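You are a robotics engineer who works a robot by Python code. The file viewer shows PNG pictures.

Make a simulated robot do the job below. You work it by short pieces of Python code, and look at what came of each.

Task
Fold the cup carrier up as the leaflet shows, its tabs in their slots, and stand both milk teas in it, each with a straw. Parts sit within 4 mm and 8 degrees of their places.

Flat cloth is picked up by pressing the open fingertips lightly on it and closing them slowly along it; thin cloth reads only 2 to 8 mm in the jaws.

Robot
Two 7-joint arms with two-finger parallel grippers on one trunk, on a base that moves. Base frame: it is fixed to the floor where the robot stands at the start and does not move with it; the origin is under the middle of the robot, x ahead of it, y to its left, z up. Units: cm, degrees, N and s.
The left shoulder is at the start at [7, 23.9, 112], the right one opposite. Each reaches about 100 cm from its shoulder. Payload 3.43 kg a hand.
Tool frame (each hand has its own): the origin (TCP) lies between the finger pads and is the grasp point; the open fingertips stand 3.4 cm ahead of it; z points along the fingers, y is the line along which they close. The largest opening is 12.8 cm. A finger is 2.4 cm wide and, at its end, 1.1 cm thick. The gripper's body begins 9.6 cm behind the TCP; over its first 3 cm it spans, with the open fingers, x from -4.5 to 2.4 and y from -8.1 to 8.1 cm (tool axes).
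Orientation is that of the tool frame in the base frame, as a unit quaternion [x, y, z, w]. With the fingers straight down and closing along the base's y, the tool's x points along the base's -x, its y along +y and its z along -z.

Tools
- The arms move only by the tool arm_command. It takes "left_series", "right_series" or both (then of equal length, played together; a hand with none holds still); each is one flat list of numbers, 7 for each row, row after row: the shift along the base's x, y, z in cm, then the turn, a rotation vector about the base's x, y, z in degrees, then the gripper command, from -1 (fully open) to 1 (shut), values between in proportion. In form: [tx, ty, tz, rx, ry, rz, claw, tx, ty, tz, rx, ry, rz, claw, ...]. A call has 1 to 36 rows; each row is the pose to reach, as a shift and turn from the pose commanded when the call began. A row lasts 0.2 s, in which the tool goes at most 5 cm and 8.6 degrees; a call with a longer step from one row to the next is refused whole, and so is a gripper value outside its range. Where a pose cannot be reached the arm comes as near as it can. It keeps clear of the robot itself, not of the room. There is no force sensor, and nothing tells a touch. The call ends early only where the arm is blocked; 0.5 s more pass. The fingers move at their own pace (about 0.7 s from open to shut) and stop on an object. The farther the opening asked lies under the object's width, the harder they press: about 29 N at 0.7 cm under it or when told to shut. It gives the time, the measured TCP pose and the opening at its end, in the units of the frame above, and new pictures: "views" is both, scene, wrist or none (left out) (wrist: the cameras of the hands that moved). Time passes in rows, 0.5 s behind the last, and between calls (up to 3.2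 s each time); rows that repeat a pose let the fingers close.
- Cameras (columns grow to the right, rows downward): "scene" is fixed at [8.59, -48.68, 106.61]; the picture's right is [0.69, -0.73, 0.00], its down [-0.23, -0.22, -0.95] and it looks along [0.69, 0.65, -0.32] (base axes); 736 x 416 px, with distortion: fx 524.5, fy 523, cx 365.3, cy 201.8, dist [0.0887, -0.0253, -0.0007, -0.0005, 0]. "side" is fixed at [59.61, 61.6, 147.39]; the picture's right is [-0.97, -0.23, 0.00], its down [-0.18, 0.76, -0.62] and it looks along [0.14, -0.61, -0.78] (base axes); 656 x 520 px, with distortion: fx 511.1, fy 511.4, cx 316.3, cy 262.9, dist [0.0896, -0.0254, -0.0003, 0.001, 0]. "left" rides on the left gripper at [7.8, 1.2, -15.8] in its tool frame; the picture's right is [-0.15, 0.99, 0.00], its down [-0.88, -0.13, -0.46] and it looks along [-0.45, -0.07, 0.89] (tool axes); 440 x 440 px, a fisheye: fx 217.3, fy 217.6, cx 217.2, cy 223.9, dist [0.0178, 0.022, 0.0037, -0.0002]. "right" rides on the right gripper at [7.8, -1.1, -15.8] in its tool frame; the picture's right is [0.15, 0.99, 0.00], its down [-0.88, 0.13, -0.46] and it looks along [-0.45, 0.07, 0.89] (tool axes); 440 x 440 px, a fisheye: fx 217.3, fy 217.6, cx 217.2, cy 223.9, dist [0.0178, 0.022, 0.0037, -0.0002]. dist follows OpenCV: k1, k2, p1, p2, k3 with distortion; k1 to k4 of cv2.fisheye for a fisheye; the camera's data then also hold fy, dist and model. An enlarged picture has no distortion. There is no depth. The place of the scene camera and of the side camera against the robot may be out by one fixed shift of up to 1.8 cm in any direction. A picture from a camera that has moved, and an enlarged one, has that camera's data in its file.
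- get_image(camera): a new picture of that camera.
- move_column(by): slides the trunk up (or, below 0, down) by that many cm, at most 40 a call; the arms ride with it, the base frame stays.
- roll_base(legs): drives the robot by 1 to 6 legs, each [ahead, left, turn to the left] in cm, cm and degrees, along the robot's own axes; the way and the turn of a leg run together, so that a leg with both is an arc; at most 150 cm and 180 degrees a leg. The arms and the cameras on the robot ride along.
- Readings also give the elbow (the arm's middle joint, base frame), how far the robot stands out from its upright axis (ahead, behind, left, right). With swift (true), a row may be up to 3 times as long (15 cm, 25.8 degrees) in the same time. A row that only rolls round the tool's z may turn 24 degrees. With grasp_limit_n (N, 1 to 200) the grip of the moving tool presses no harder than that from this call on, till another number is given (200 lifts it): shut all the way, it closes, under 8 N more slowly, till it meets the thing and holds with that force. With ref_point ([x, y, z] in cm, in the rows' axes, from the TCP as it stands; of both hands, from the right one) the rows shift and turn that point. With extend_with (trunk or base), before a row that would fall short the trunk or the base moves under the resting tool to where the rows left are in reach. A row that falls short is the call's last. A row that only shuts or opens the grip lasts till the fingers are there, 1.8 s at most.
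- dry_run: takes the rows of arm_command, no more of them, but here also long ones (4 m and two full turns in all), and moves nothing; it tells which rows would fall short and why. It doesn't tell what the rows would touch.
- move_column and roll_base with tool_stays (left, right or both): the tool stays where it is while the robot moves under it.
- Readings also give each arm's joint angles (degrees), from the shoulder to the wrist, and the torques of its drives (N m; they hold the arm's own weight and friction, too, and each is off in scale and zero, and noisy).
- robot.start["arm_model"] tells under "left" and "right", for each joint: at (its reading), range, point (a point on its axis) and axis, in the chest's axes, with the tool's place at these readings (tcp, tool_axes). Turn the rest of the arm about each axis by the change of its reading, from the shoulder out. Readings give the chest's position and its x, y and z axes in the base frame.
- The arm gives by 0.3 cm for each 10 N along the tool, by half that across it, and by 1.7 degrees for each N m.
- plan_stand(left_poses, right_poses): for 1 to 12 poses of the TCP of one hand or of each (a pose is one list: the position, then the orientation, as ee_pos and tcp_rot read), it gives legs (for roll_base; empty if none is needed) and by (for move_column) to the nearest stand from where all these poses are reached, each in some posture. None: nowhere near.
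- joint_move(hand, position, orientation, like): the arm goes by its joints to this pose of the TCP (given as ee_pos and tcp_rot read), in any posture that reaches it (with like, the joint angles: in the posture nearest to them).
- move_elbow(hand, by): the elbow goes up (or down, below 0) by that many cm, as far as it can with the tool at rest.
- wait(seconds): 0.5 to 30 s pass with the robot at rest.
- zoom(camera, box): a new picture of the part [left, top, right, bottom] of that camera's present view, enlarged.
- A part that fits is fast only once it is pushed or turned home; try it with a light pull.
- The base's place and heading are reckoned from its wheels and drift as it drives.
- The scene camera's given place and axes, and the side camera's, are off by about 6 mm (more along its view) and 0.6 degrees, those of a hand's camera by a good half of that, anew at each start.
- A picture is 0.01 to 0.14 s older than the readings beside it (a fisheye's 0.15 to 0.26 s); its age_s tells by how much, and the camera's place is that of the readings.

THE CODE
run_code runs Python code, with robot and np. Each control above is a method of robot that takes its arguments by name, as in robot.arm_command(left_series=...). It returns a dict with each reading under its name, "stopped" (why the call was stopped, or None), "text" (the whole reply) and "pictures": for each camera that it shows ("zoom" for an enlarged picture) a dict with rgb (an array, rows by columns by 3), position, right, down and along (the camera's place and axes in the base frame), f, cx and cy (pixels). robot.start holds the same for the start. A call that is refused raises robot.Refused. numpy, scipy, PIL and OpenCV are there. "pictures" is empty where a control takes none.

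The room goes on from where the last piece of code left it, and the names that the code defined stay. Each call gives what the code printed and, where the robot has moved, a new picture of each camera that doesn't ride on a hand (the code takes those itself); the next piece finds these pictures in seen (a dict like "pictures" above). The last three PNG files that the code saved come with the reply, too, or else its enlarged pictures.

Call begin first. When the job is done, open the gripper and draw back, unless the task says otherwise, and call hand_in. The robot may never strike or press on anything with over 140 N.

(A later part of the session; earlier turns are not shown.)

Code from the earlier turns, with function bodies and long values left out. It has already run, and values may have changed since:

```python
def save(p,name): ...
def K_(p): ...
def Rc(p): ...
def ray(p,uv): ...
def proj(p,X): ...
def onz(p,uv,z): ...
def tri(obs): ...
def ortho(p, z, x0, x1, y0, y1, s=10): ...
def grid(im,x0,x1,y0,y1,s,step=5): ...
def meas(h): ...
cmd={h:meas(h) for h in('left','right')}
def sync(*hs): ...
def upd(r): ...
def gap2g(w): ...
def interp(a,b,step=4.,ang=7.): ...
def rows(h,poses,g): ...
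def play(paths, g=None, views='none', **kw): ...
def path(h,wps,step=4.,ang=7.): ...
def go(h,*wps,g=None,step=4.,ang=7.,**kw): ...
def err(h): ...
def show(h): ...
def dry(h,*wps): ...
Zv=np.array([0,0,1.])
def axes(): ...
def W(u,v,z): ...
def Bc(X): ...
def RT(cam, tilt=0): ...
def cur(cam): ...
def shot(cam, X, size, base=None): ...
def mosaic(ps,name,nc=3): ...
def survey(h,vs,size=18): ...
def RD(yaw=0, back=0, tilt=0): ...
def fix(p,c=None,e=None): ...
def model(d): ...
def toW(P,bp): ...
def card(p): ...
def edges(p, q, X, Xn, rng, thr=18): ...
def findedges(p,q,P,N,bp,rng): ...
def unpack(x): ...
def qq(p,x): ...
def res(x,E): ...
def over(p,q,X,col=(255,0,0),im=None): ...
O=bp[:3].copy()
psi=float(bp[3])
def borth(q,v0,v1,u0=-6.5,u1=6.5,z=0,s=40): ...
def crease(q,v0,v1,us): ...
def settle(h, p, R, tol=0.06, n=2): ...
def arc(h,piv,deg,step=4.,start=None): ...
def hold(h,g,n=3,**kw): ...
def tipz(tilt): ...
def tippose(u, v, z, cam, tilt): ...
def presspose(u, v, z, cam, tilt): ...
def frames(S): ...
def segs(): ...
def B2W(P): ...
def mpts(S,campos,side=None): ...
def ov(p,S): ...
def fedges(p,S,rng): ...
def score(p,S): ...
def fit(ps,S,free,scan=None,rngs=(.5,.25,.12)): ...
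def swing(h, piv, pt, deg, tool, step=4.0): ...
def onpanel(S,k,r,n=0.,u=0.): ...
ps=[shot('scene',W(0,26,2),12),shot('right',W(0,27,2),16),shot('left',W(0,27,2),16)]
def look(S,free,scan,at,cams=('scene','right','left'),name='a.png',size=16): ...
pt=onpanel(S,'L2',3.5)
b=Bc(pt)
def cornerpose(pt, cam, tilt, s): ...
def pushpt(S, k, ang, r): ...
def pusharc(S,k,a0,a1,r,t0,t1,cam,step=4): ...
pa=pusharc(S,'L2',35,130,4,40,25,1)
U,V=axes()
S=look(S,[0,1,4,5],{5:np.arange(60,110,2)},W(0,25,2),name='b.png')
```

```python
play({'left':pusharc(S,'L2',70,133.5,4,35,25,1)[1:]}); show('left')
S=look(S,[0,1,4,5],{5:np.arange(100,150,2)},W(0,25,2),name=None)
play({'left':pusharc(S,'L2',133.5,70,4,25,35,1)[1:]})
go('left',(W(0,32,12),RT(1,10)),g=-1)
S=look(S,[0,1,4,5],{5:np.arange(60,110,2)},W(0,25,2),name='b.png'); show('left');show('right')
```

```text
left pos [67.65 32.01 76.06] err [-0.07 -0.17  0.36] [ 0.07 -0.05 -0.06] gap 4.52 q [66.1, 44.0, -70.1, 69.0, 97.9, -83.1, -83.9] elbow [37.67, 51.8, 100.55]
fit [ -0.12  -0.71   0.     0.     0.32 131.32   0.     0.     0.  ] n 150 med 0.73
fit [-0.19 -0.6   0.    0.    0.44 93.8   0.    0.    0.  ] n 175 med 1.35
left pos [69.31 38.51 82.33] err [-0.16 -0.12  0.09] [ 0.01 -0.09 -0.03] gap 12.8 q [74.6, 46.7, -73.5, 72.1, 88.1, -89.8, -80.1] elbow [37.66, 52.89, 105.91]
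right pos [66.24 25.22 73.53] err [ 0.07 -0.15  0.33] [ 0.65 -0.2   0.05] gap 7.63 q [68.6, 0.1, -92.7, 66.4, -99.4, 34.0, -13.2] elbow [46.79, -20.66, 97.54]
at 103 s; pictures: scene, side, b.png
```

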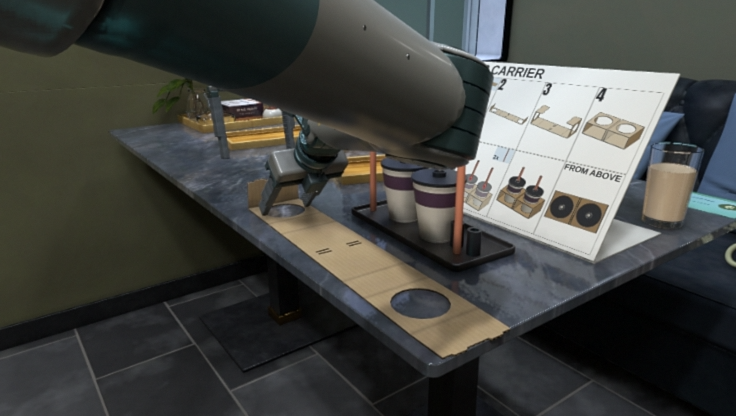

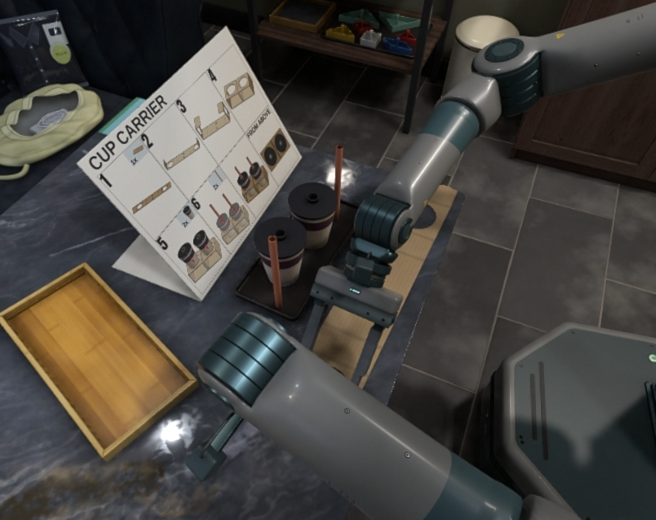

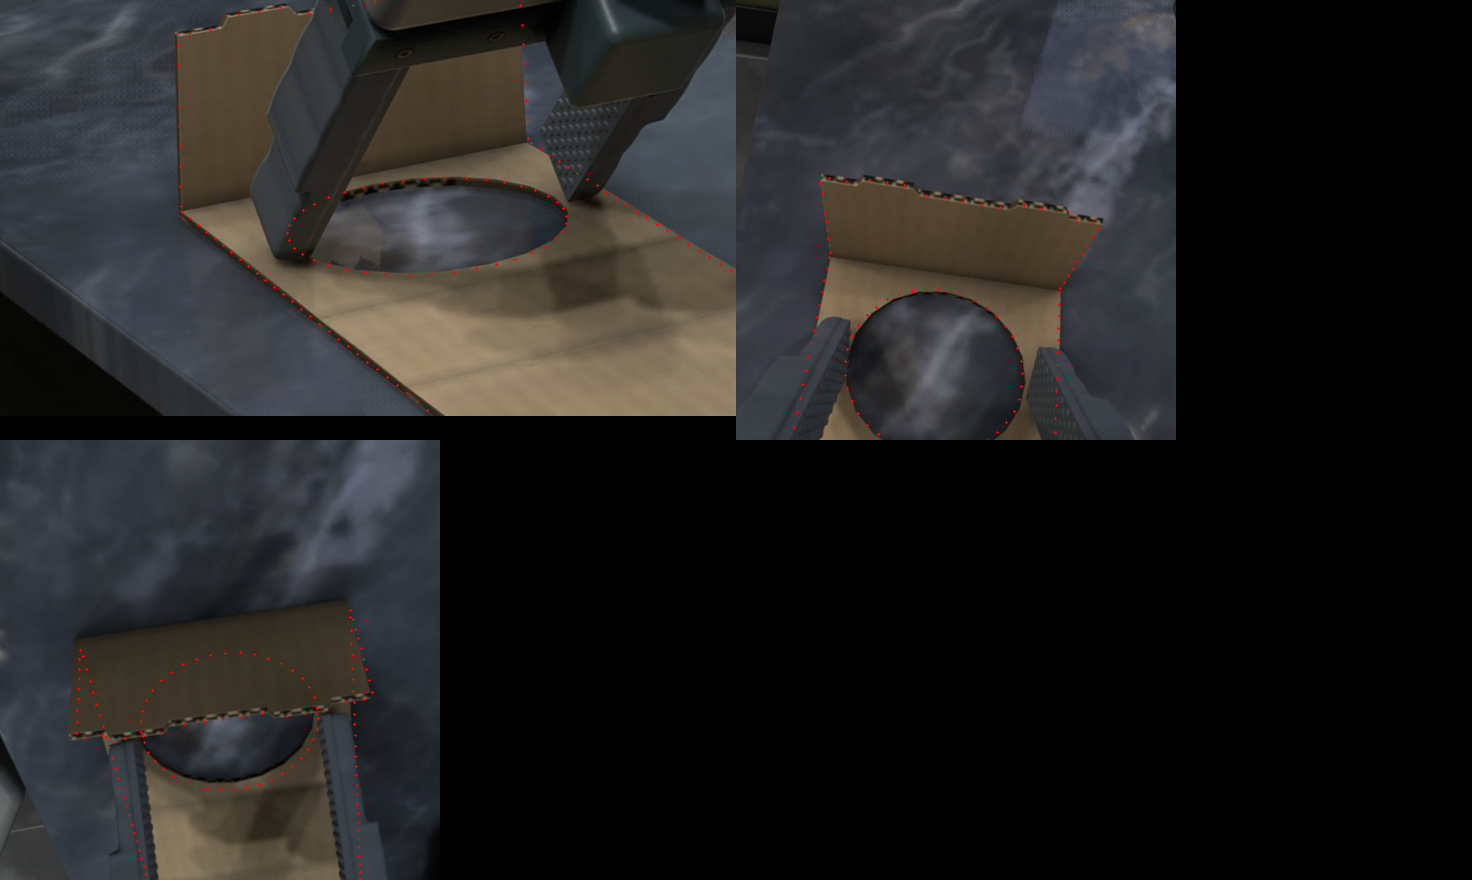

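```python
go('right',presspose(0,19.5,4,1,-45),step=2)
sync()
go('right',(W(-3,-5,13),RT(1,-35)),(W(-1,-30,12),RT(1)),g=-1)
wp=[(W(-2,22,14),RT(1,10)),(W(-2,0,12),RT(1,40)),presspose(0,-20.6,4,1,48)]
print(dry('left',*wp,presspose(0,-20.6,0,1,48)))
go('left',*wp,g=gap2g(7.9)); show('left');show('right')
ps=[shot('scene',W(0,-24,1),13),shot('scene',W(0,0,1),13),shot('scene',W(0,24,2),13),shot('right',W(0,-24,0),18),shot('side',W(0,24,2),16)]
S=fit(ps,S,[0,1,2,5]); mosaic([ov(p,S) for p in ps],'a.png',2)
```

```text
every row is in reach
left pos [ 57.3  -10.8   77.52] err [ 0.1  -0.16  0.16] [ 0.14 -0.22 -0.24] gap 7.87 q [57.9, 18.5, -71.1, 87.0, 93.8, -60.7, -50.2] elbow [42.69, 34.78, 92.4]
right pos [ 53.33 -21.51  82.21] err [-0.18 -0.22 -0.03] [ 0.28 -0.36 -0.23] gap 12.75 q [92.5, 44.4, -105.7, 116.5, -95.1, 76.4, -3.3] elbow [39.55, -51.65, 114.14]
fit [ 0.05 -0.47  0.52  0.    0.44 93.57  0.    0.    0.  ] n 516 med 0.38
at 112 s; pictures: scene, side, a.png
```

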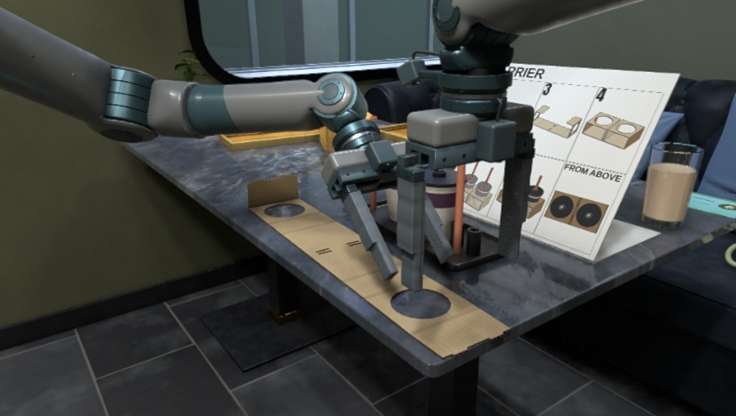

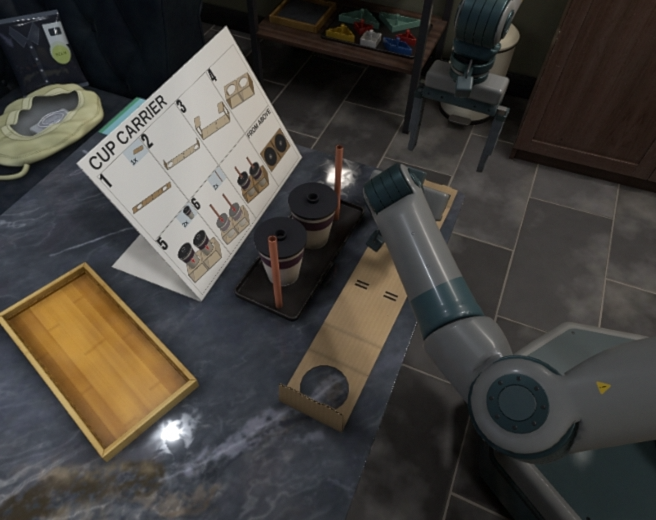

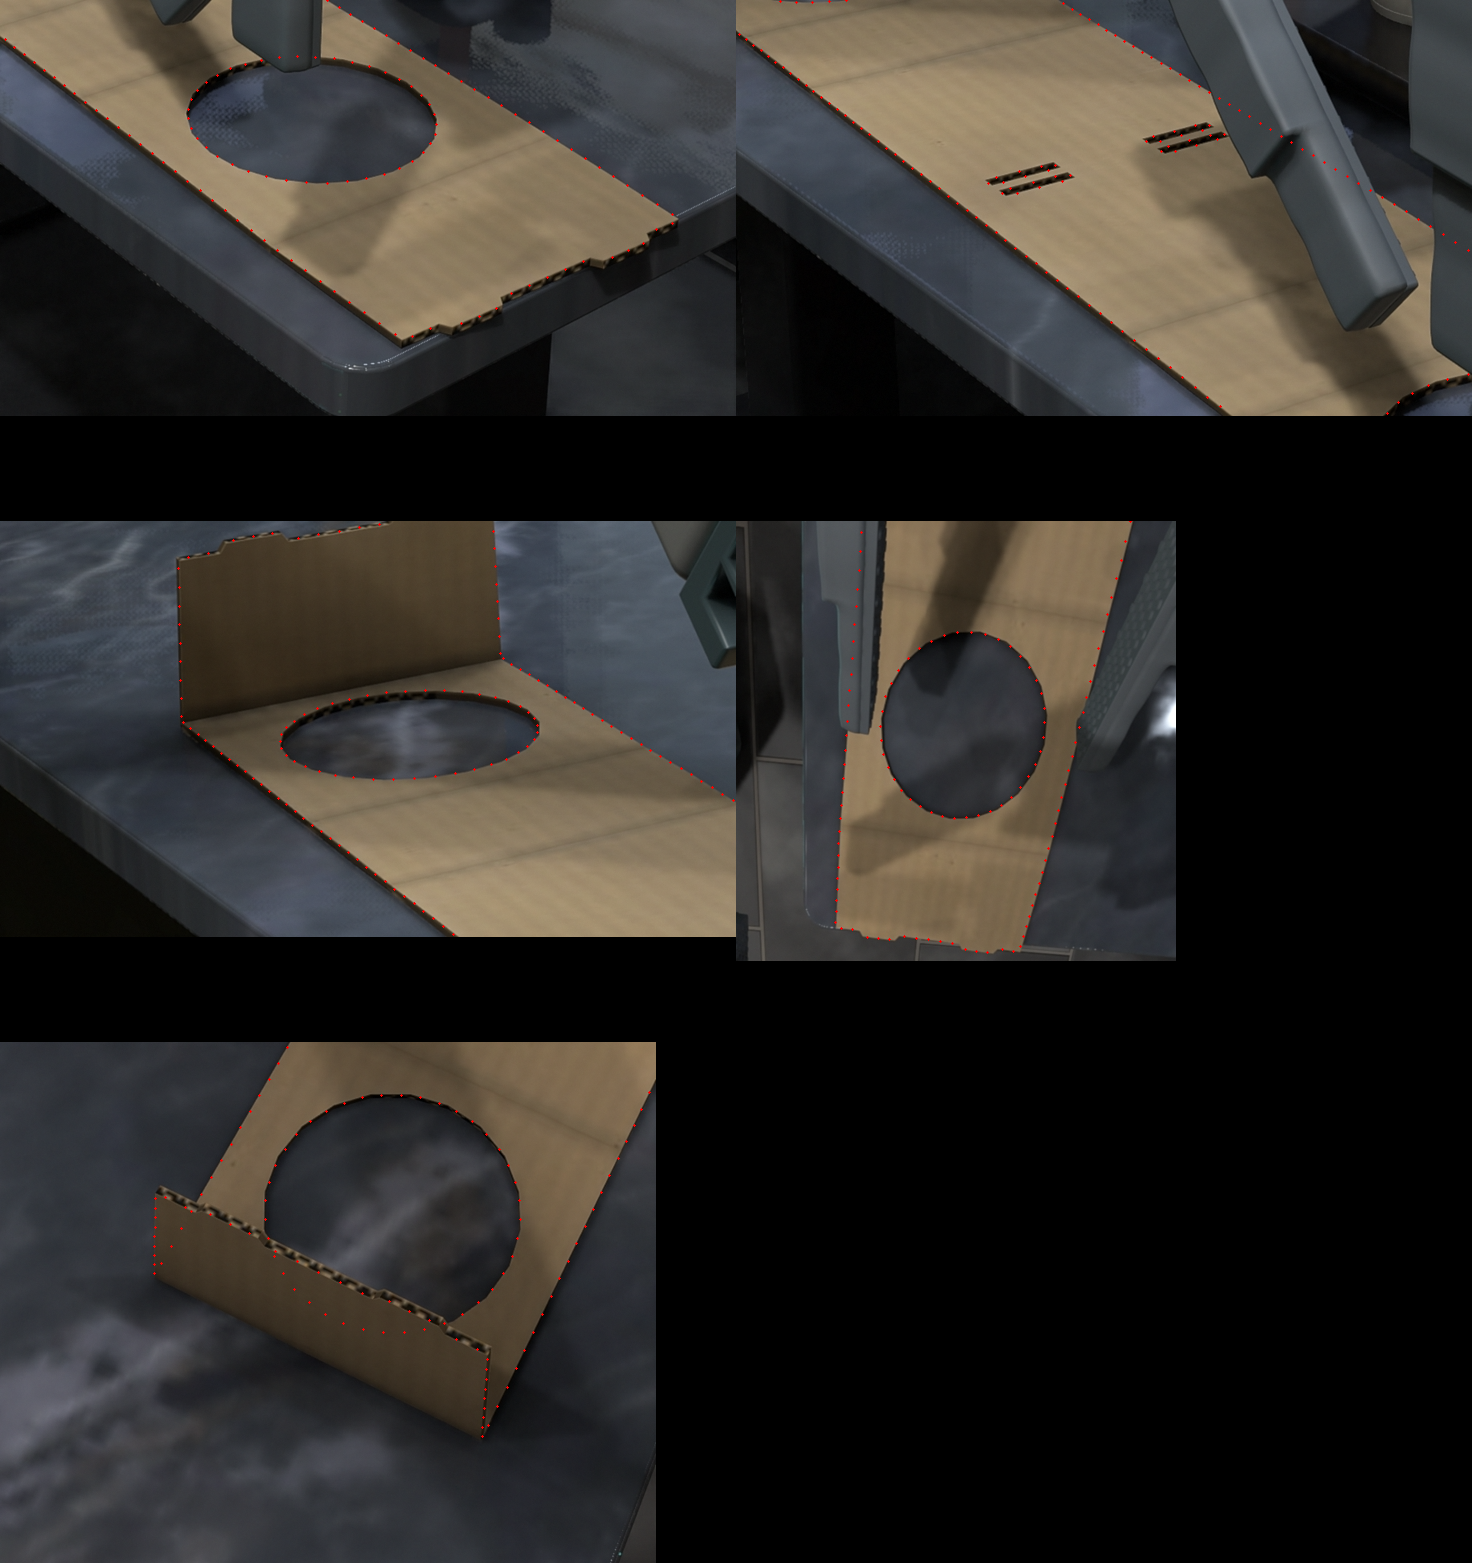

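```python
def rebase():
    global O,psi,U,V
    O=W(S[0],S[1],0); psi+=S[2]; S[:3]=0; U,V=axes()
def press(h,u,v,cam,tilt,z0=0.,f=.25):
    go(h,presspose(u,v,z0+.8,cam,tilt),step=2); e0=err(h)[0]
    for z in np.arange(.3,-.8,-.12):
        p,R=presspose(u,v,z0+z,cam,tilt); go(h,(p-e0,R)); e=err(h)[0]-e0
        if e[2]>f and z<.15: break
    print('press',h,round(z,2),e,'e0',e0)
S[4]=0; rebase()
press('left',0,-20.2,1,48)
go('right',(W(0,-30.2,4.2),RT(1)),step=2); sync('right')
go('right',(W(0,-30.2,3.14),RT(1)),step=.5); show('right')
hold('right',gap2g(11.3),2,grasp_limit_n=25); hold('right',1,3); show('right')
play({'right':swing('right',onpanel(S,'R2',0),onpanel(S,'R2',3.1),-48,-4,3)}); show('right')
S=look(S,[0,1,7,8],{8:np.arange(0,70,2)},W(0,-26,2),cams=('scene','right'))
hold('right',gap2g(12.4),3)
S=look(S,[0,1,7,8],{8:np.arange(0,70,2)},W(0,-26,2),cams=('scene','right'),name='b.png')
```

```text
press left -0.18 [ 0.13 -0.08  0.39] e0 [-0.02 -0.04  0.27]
right pos [ 54.65 -22.33  73.4 ] err [ 0.02 -0.06  0.02] [ 0.28 -0.36  0.23] gap 12.74 q [85.4, 42.8, -109.7, 110.2, -101.9, 69.5, -6.7] elbow [40.2, -50.61, 109.46]
right pos [ 54.6  -22.34  73.41] err [-0.03 -0.07  0.03] [0.09 0.07 0.23] gap 10.42 q [85.5, 42.7, -109.7, 110.0, -101.5, 69.8, -6.7] elbow [40.42, -50.53, 109.48]
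right pos [ 54.71 -21.39  75.68] err [-0.22 -0.35 -0.06] [-0.16 -0.03  0.3 ] gap 10.42 q [87.8, 39.5, -109.5, 109.8, -99.6, 75.1, -4.5] elbow [41.87, -48.97, 110.99]
fit [-0.11  0.28  0.    0.    0.   93.57  0.    3.05 26.2 ] n 149 med 0.38
fit [-0.17  0.19  0.    0.    0.   93.57  0.    0.83  3.34] n 157 med 0.51
at 124 s; pictures: scene, side, a.png, b.png
```

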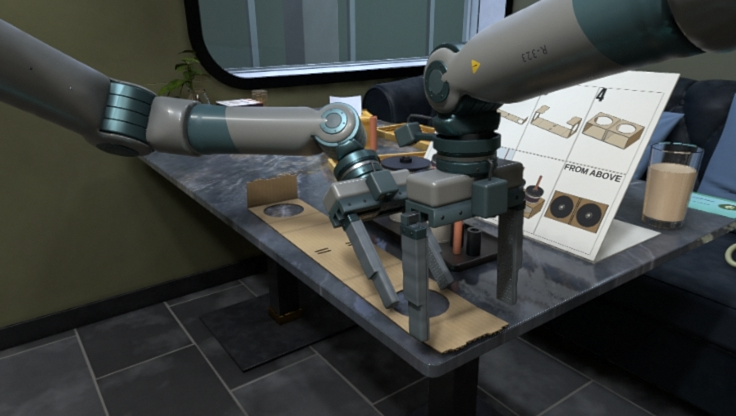

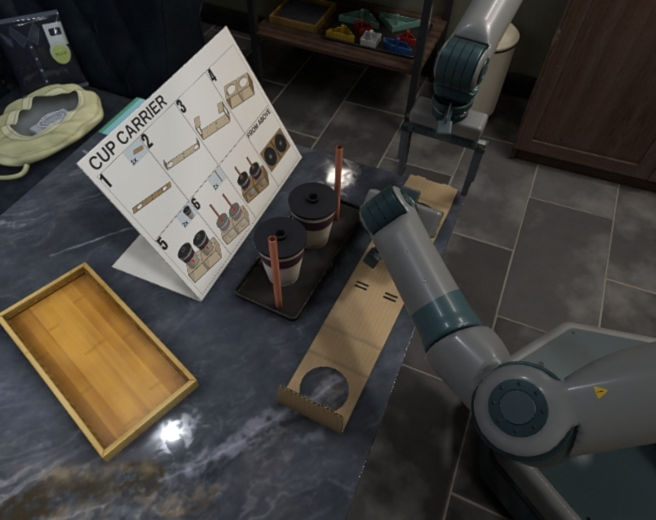

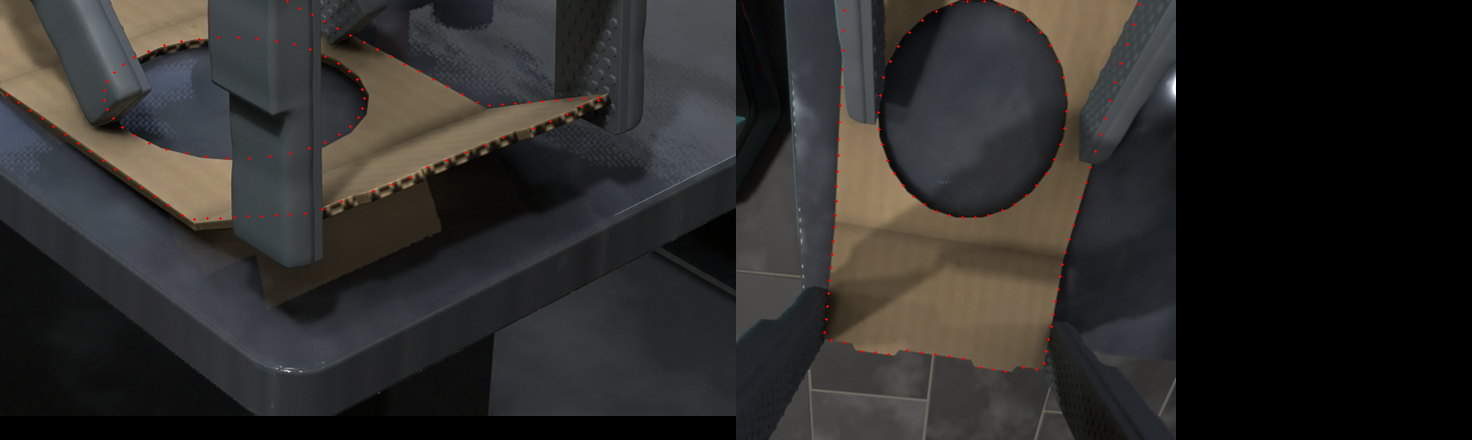

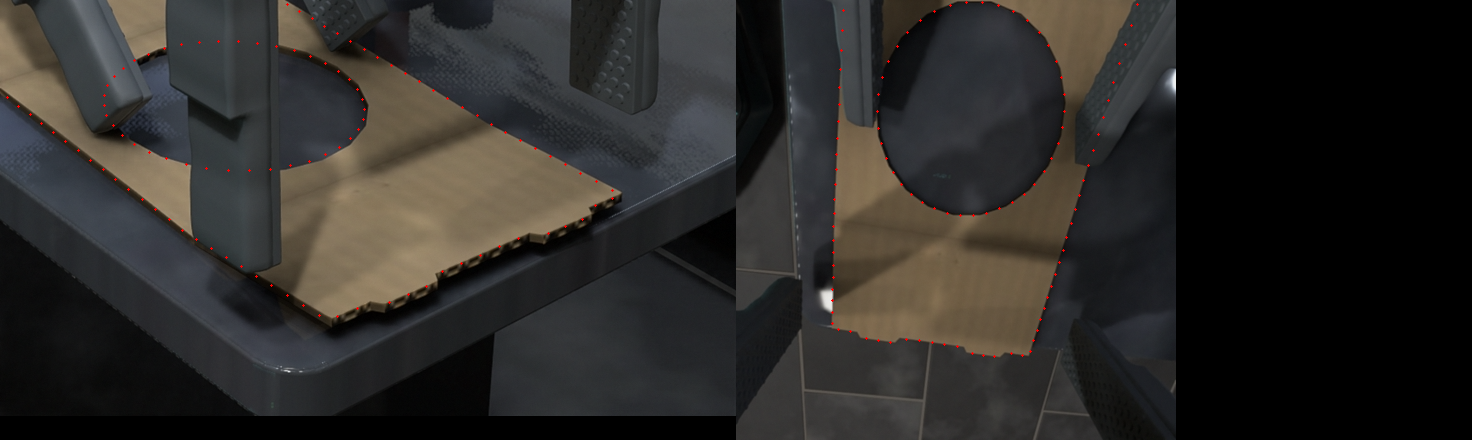

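```python
go('left',(cmd['left'][0]-.12*Zv,cmd['left'][1])); show('left')
b=Bc(onpanel(S,'R2',4.0))
go('right',(W(b[0],b[1],4.2),RT(1)),(W(b[0],b[1],3.17),RT(1)),step=1); show('right')
hold('right',gap2g(11.3),2); hold('right',1,3); show('right')
play({'right':swing('right',onpanel(S,'R2',0),onpanel(S,'R2',3.8),-58,-8,3)}); show('right')
S=look(S,[0,1,7,8],{8:np.arange(0,80,2)},W(0,-26,2),cams=('scene','right'))
hold('right',gap2g(12.4),3)
S=look(S,[0,1,7,8],{8:np.arange(0,70,2)},W(0,-26,2),cams=('scene','right'),name='b.png')
```

```text
left pos [ 57.7  -10.78  73.46] err [ 0.3  -0.05  0.66] [-0.24 -0.01 -0.21] gap 7.88 q [55.5, 17.7, -72.0, 83.1, 93.8, -58.6, -54.4] elbow [42.08, 33.85, 90.42]
right pos [ 54.43 -21.93  73.51] err [-0.11 -0.    0.1 ] [-0.04 -0.32  0.23] gap 12.44 q [85.0, 42.4, -109.1, 110.4, -102.3, 70.3, -5.9] elbow [40.3, -50.66, 109.3]
right pos [ 54.38 -21.98  73.51] err [-0.16 -0.05  0.1 ] [ 0.21 -0.27  0.23] gap 10.43 q [85.0, 42.5, -109.0, 110.4, -102.2, 70.2, -6.1] elbow [40.35, -50.39, 109.35]
right pos [ 54.98 -19.72  76.37] err [-0.12 -0.15 -0.12] [-0.24  0.14 -0.07] gap 10.43 q [89.1, 35.1, -110.1, 108.2, -97.9, 79.0, -1.9] elbow [43.82, -45.98, 111.19]
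fit [-0.24  0.54  0.    0.    0.   93.57  0.    3.54 54.25] n 106 med 0.56
fit [-0.4   0.83  0.    0.    0.   93.57  0.    0.98 21.03] n 142 med 0.38
at 134 s; pictures: scene, side, a.png, b.png
```

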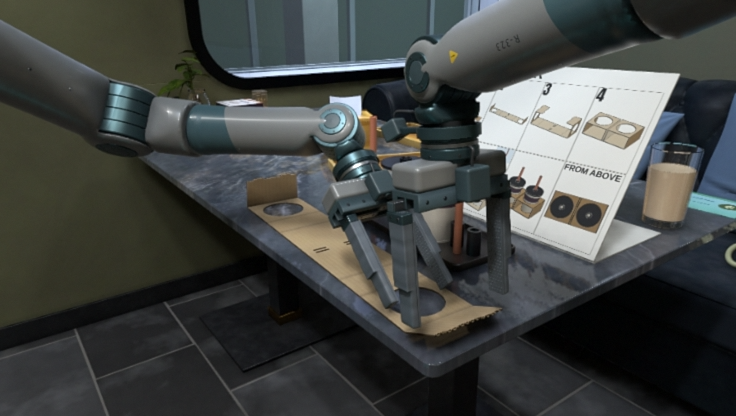

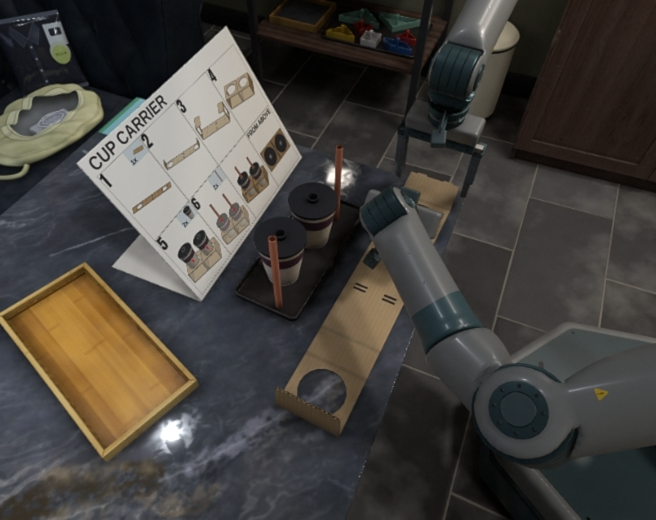

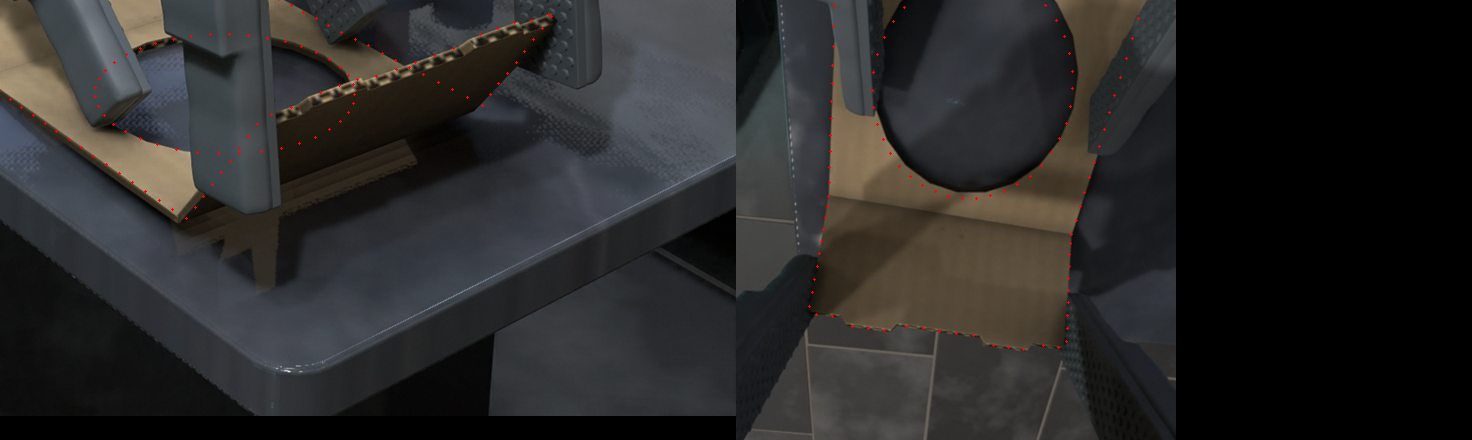

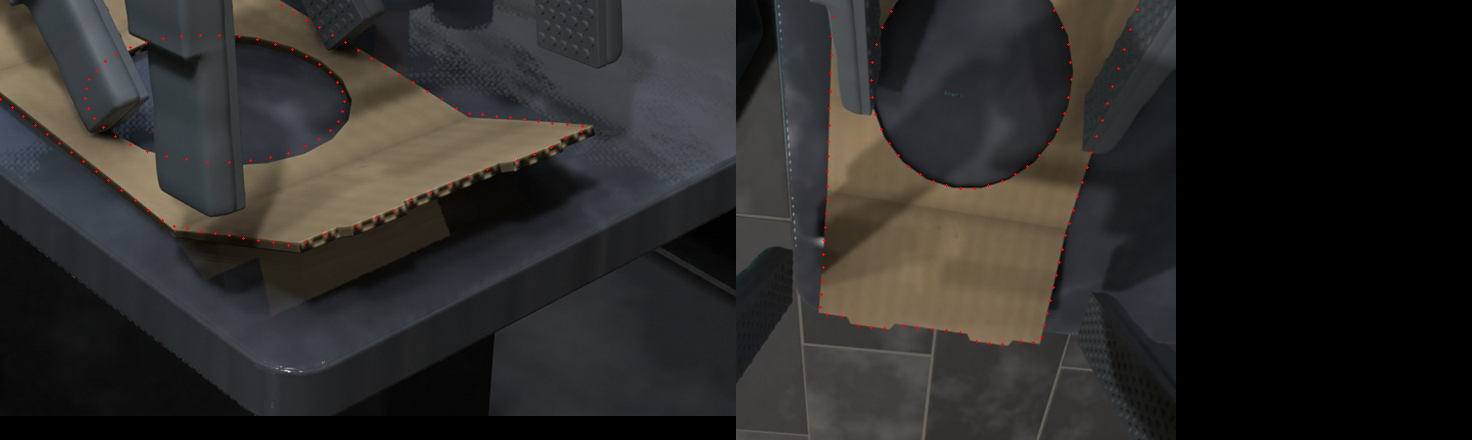

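```python
ps=[shot('scene',W(0,-24,1),13),shot('scene',W(0,0,1),13),shot('scene',W(0,24,2),13),shot('right',W(0,-24,0),18),shot('side',W(0,24,2),16)]
S=fit(ps,S,[0,1,2,5,8]); S[7]=0; rebase()
pt=onpanel(S,'R2',3.7); b=Bc(pt)
go('right',(W(b[0],b[1]-.9,5.5),RT(1)),(W(b[0],b[1]-.9,3.4),RT(1)),step=1.5); show('right')
hold('right',gap2g(11.3),2); hold('right',1,3); show('right')
play({'right':swing('right',onpanel(S,'R2',0),pt,-56,-8,3)}); show('right')
S=look(S,[0,1,7,8],{8:np.arange(0,100,2)},W(0,-26,2),cams=('scene','right'))
hold('right',gap2g(12.4),3)
S=look(S,[0,1,7,8],{8:np.arange(0,70,2)},W(0,-26,2),cams=('scene','right'),name='b.png')
```

```text
fit [-0.1   0.79 -0.58  0.    0.   97.24  0.    0.98 21.27] n 433 med 0.68
right pos [ 54.29 -21.63  73.77] err [-0.07  0.01  0.13] [ 0.12 -0.34  0.23] gap 12.44 q [85.3, 42.5, -109.0, 111.1, -102.4, 70.5, -4.7] elbow [40.33, -50.64, 109.45]
right pos [ 54.33 -21.8   73.78] err [-0.03 -0.16  0.14] [ 0.19 -0.43  0.07] gap 10.39 q [85.2, 42.5, -108.9, 111.0, -102.3, 70.4, -4.8] elbow [40.38, -50.6, 109.28]
right pos [ 54.88 -19.03  75.86] err [-0.19 -0.25 -0.15] [-0.19 -0.13  0.21] gap 10.39 q [87.9, 34.2, -109.9, 107.7, -98.9, 78.7, -0.7] elbow [44.15, -45.66, 111.22]
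fit [-0.09  0.58  0.    0.    0.   97.24  0.    0.97 66.46] n 117 med 1.01
fit [-0.02  0.66  0.    0.    0.   97.24  0.   -0.16 35.03] n 145 med 0.37
at 142 s; pictures: scene, side, a.png, b.png
```

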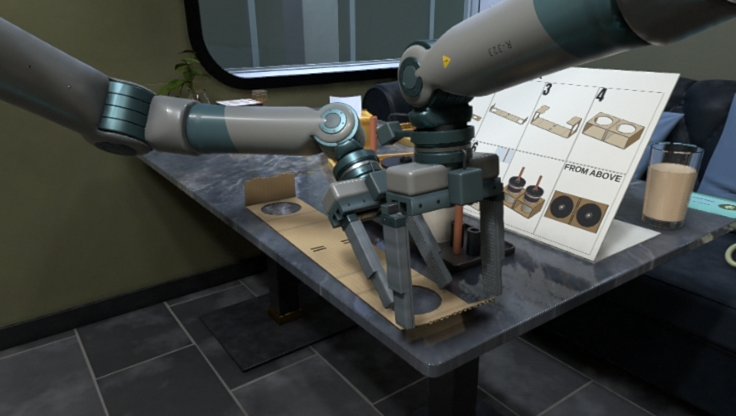

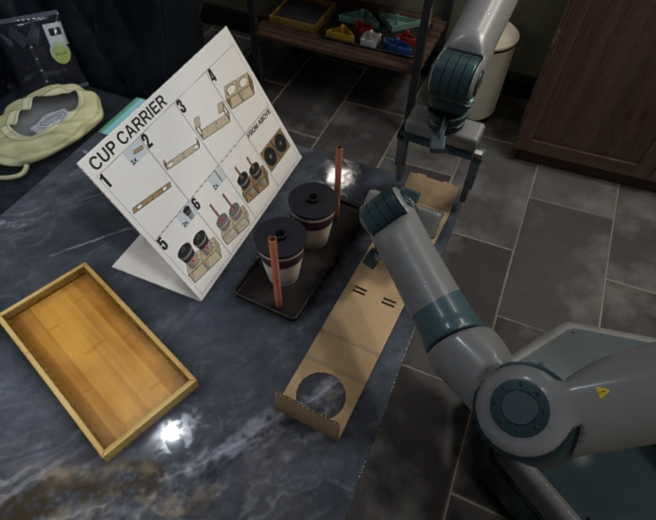

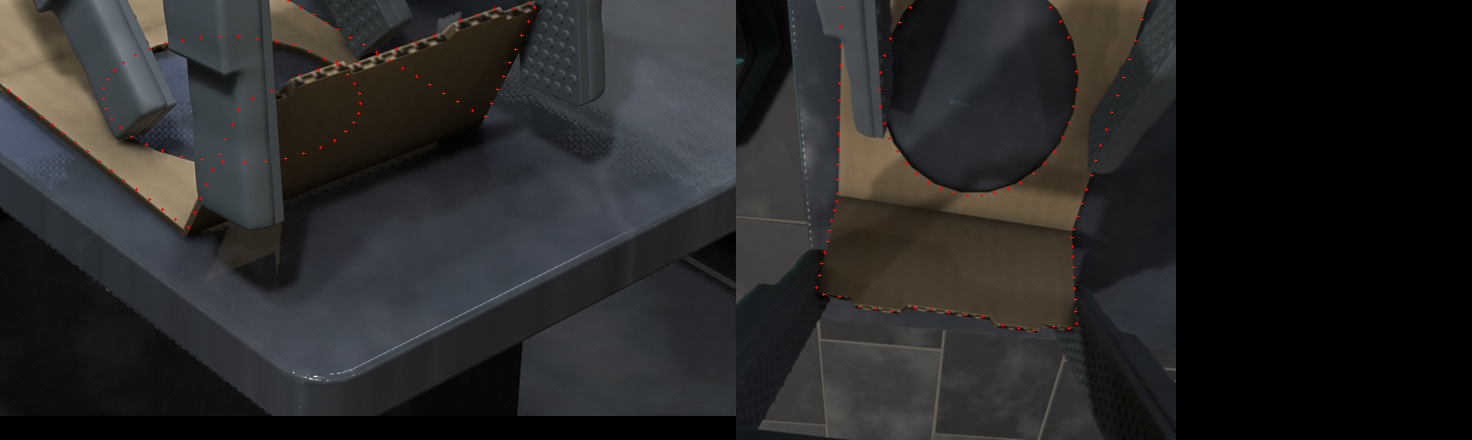

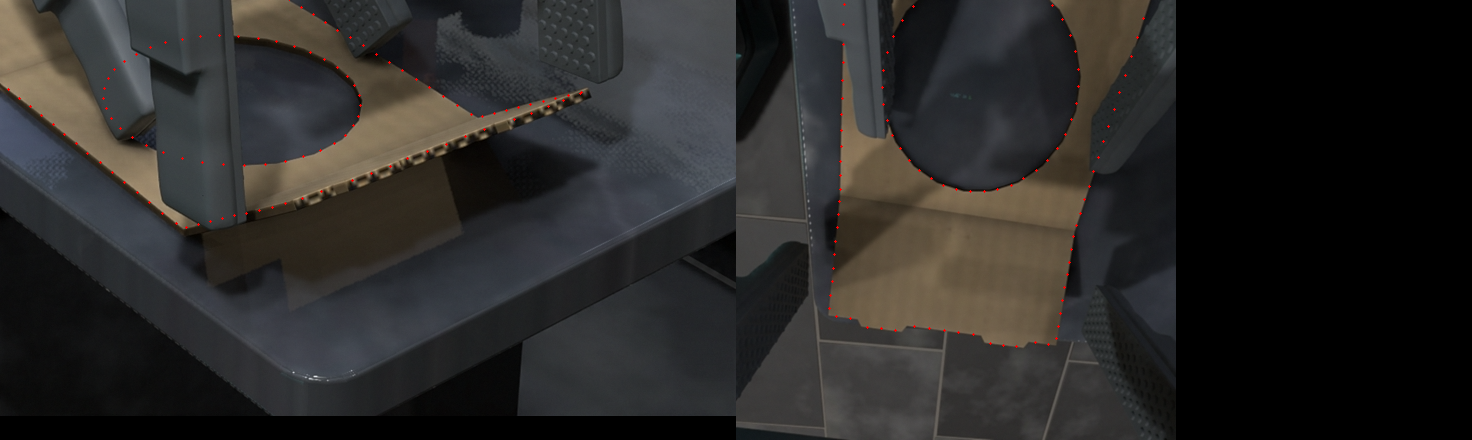

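```python
S[7]=0
go('left',(cmd['left'][0]+1.5*Zv,cmd['left'][1]),step=1); sync('left')
go('right',(W(0,-31,9),RT(1,-10)))
def whole(free,scan=None,name='a.png',extra=()):
    global S
    ps=[shot('scene',W(0,-21,3),15),shot('scene',W(0,0,2),13),shot('scene',W(0,21,3),15),shot('side',W(0,21,3),18),shot('side',W(0,-21,3),18)]+[shot(c,at,18) for c,at in extra]
    S=fit(ps,S,free,scan); rebase()
    return ps
ps=whole([0,1,2,5,8],extra=[('right',W(0,-24,0))])
press('left',0,-19.3,1,48)
pa=pusharc(S,'R2',27,127,4.2,45,25,1)
print(dry('right',(pa[0][0]-3*V,pa[0][1]),pa[0],pa[-1]))
go('right',(pa[0][0]-4*V+2*Zv,pa[0][1]))
go('right',(pa[0][0]-3*V,pa[0][1]),g=gap2g(4.5)); sync('right'); go('right',pa[0],step=1); show('right')
play({'right':pa[1:]}); show('right')
S=look(S,[0,1,8],{8:np.arange(100,150,2)},W(0,-25,2),cams=('scene','right'))
play({'right':pusharc(S,'R2',127,65,4.2,25,35,1)[1:]})
S=look(S,[0,1,8],{8:np.arange(60,110,2)},W(0,-25,2),cams=('scene','right'),name='b.png')
```

```text
fit [-0.11  0.62  0.2   0.    0.   94.01  0.    0.   34.97] n 610 med 0.4
press left -0.3 [ 0.23 -0.02  0.4 ] e0 [-0.04  0.01  0.02]
every row is in reach
right pos [ 53.96 -23.56  73.43] err [ 0.08  0.02 -0.02] [ 0.07 -0.14 -0.28] gap 4.46 q [68.4, 63.3, -98.8, 108.0, -71.3, 30.5, -53.5] elbow [27.53, -60.64, 104.31]
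right pos [ 55.53 -16.85  76.13] err [-0.01 -0.02  0.03] [-0.55  0.21  0.06] gap 4.47 q [83.6, 48.8, -106.5, 112.7, -97.4, 48.0, -12.4] elbow [37.0, -53.82, 108.87]
fit [ -0.06  -0.02   0.     0.     0.    94.01   0.     0.   128.46] n 105 med 0.54
fit [-0.07  0.05  0.    0.    0.   94.01  0.    0.   88.4 ] n 121 med 0.99
at 163 s; pictures: scene, side, a.png, b.png
```

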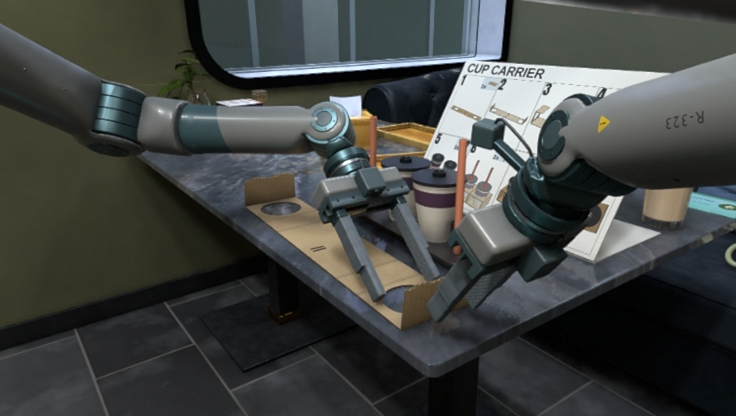

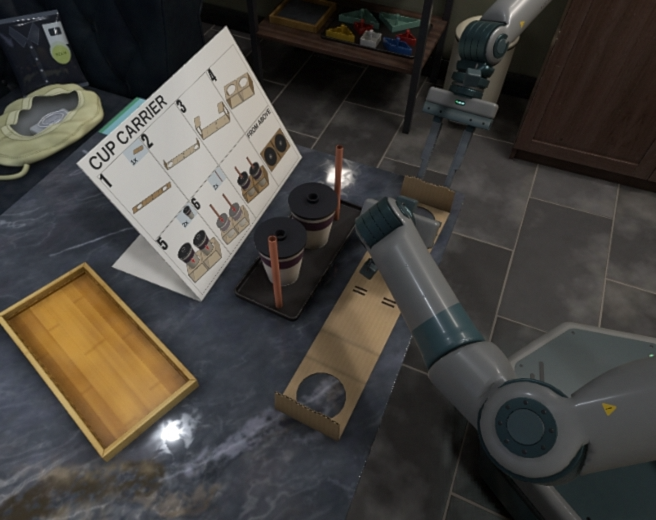

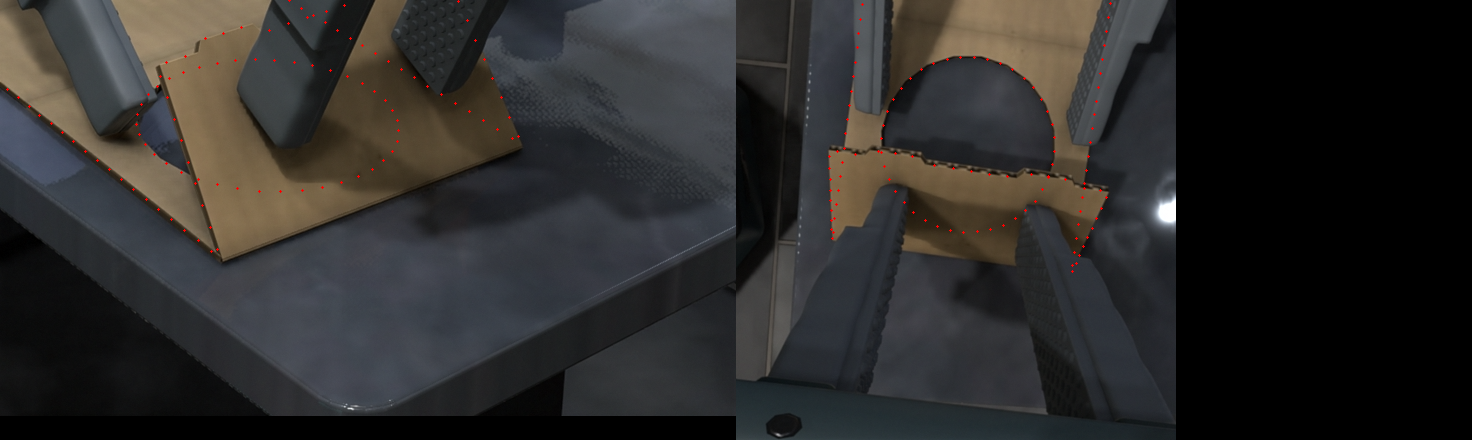

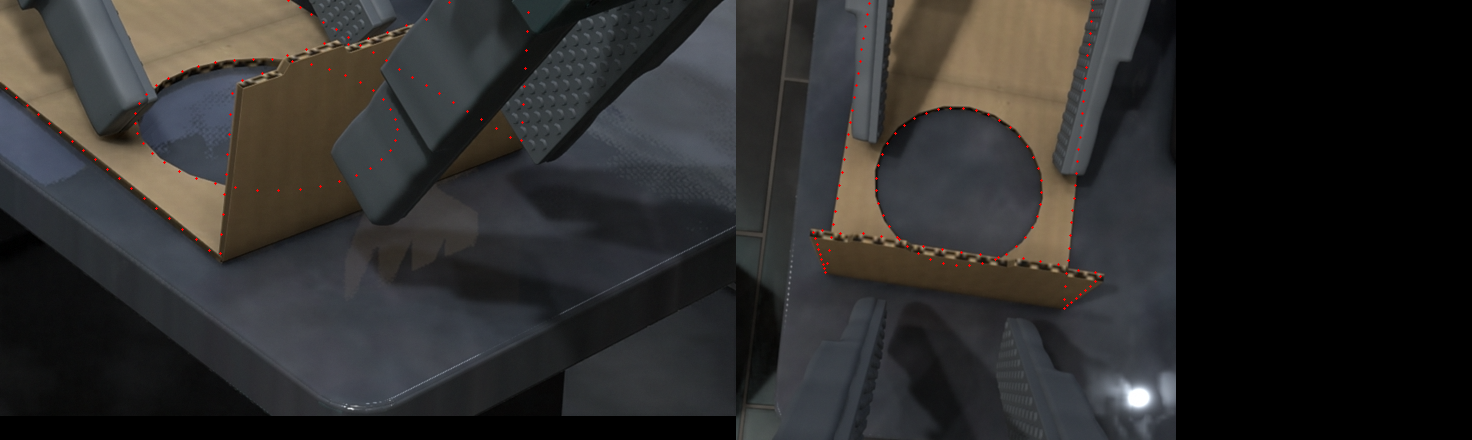

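```python
go('left',(cmd['left'][0]+4*Zv+1*V,cmd['left'][1]),step=2); sync('left')
go('left',(W(-3,2,14),RT(1,35)),(W(-6,33,16),RT(1,0)),g=-1)
go('right',(W(0,-30,12),RT(1,-10)),(W(0,-19,11),RT(1,0)),g=gap2g(12.6))
ps=whole([0,1,2,5,8],extra=[('right',W(0,-17,0))])
go('right',(W(0,-18.7,4.2),RT(1)),step=2); sync('right')
go('right',(W(0,-18.7,3.15),RT(1)),step=.5); show('right')
hold('right',gap2g(11.5),2); hold('right',1,3,grasp_limit_n=29); show('right')
pa=arc('right',onpanel(S,'R1',0),-50,3); print(dry('right',pa[-1]))
play({'right':pa[:8]}); show('right')
S=look(S,[0,1,6,7],{7:np.arange(0,30,2)},W(0,-20,3),cams=('scene','right'),size=20)
```

```text
fit [-0.03  0.01  0.02  0.    0.   91.77  0.    0.   88.76] n 611 med 0.39
right pos [57.52 -9.53 73.48] err [0.23 0.09 0.09] [ 0.02  0.16 -0.14] gap 12.61 q [87.7, 25.0, -111.7, 100.7, -96.8, 67.9, 1.3] elbow [47.14, -39.34, 110.1]
right pos [57.52 -9.5  73.52] err [0.23 0.12 0.13] [ 0.11  0.23 -0.14] gap 10.66 q [87.6, 24.8, -111.6, 100.3, -96.4, 68.1, 0.9] elbow [47.16, -39.14, 110.23]
every row is in reach
right pos [57.95 -8.03 74.18] err [0.29 0.1  0.02] [0.29 0.18 0.09] gap 10.66 q [89.3, 9.1, -116.2, 86.3, -88.6, 86.8, 0.8] elbow [49.82, -27.94, 111.24]
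fit [ 0.06  0.    0.    0.    0.   91.77  1.04 21.85 88.76] n 178 med 0.45
at 177 s; pictures: scene, side, a.png
```

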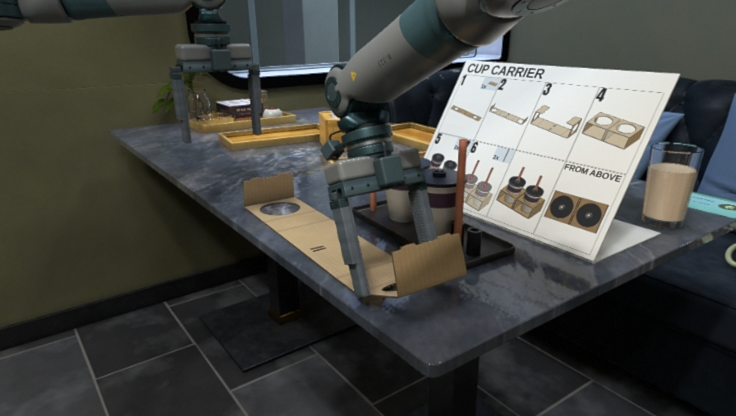

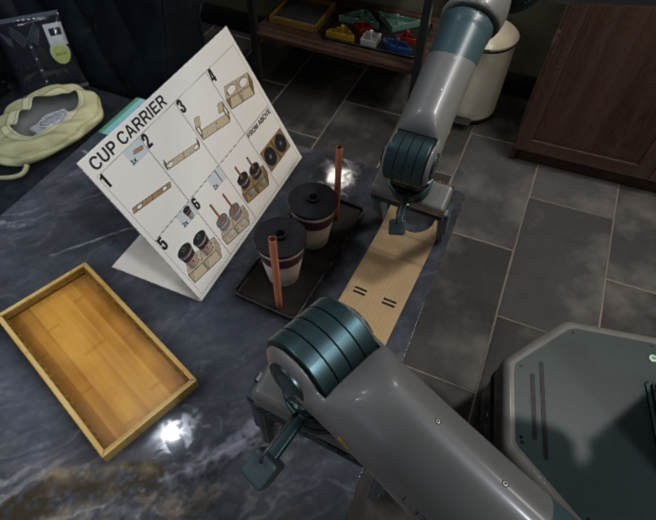

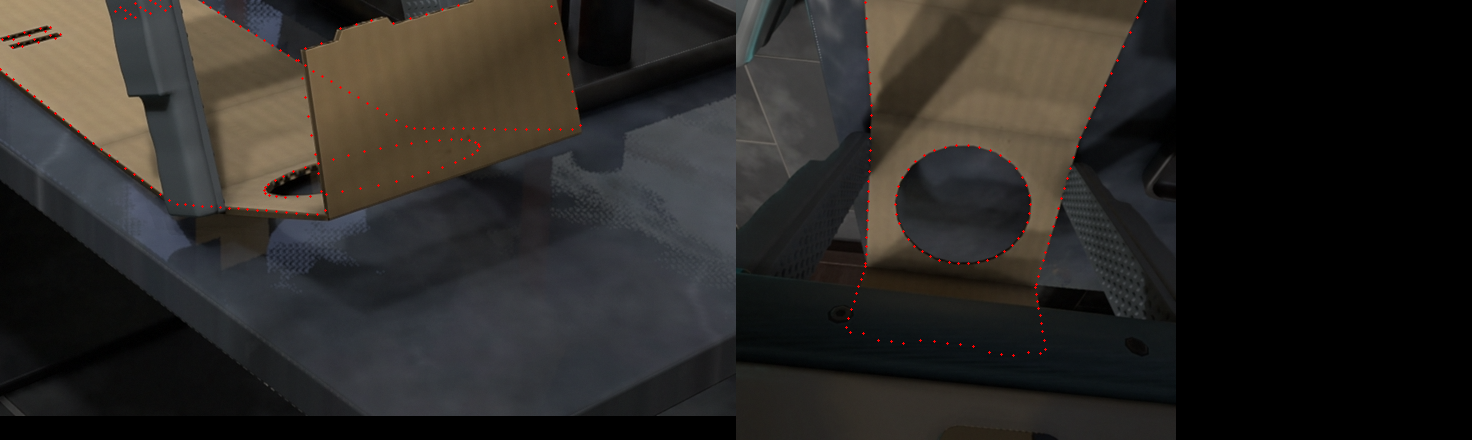

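```python
play({'right':pa[8:]}); show('right')
S=look(S,[0,1,6,7],{7:np.arange(20,60,2)},W(0,-19,4),cams=('scene','right'),size=20)
hold('right',gap2g(12.7),3)
S[6]=0
S=look(S,[0,1,2,6,7],{7:np.arange(0,60,2)},W(0,-19,4),cams=('scene','right'),size=20,name='b.png')
```

```text
right pos [58.21 -6.03 74.36] err [0.09 0.23 0.14] [ 0.2   0.04 -0.45] gap 10.66 q [84.2, -9.3, -124.4, 60.3, -83.9, 107.4, -7.1] elbow [48.61, -14.17, 107.15]
fit [ 0.1   0.15  0.    0.    0.   91.77  2.38 46.25 88.76] n 179 med 0.4
fit [ 0.04  0.35  0.1   0.    0.   91.77  0.11 17.86 88.76] n 216 med 0.43
at 180 s; pictures: scene, side, a.png, b.png
```

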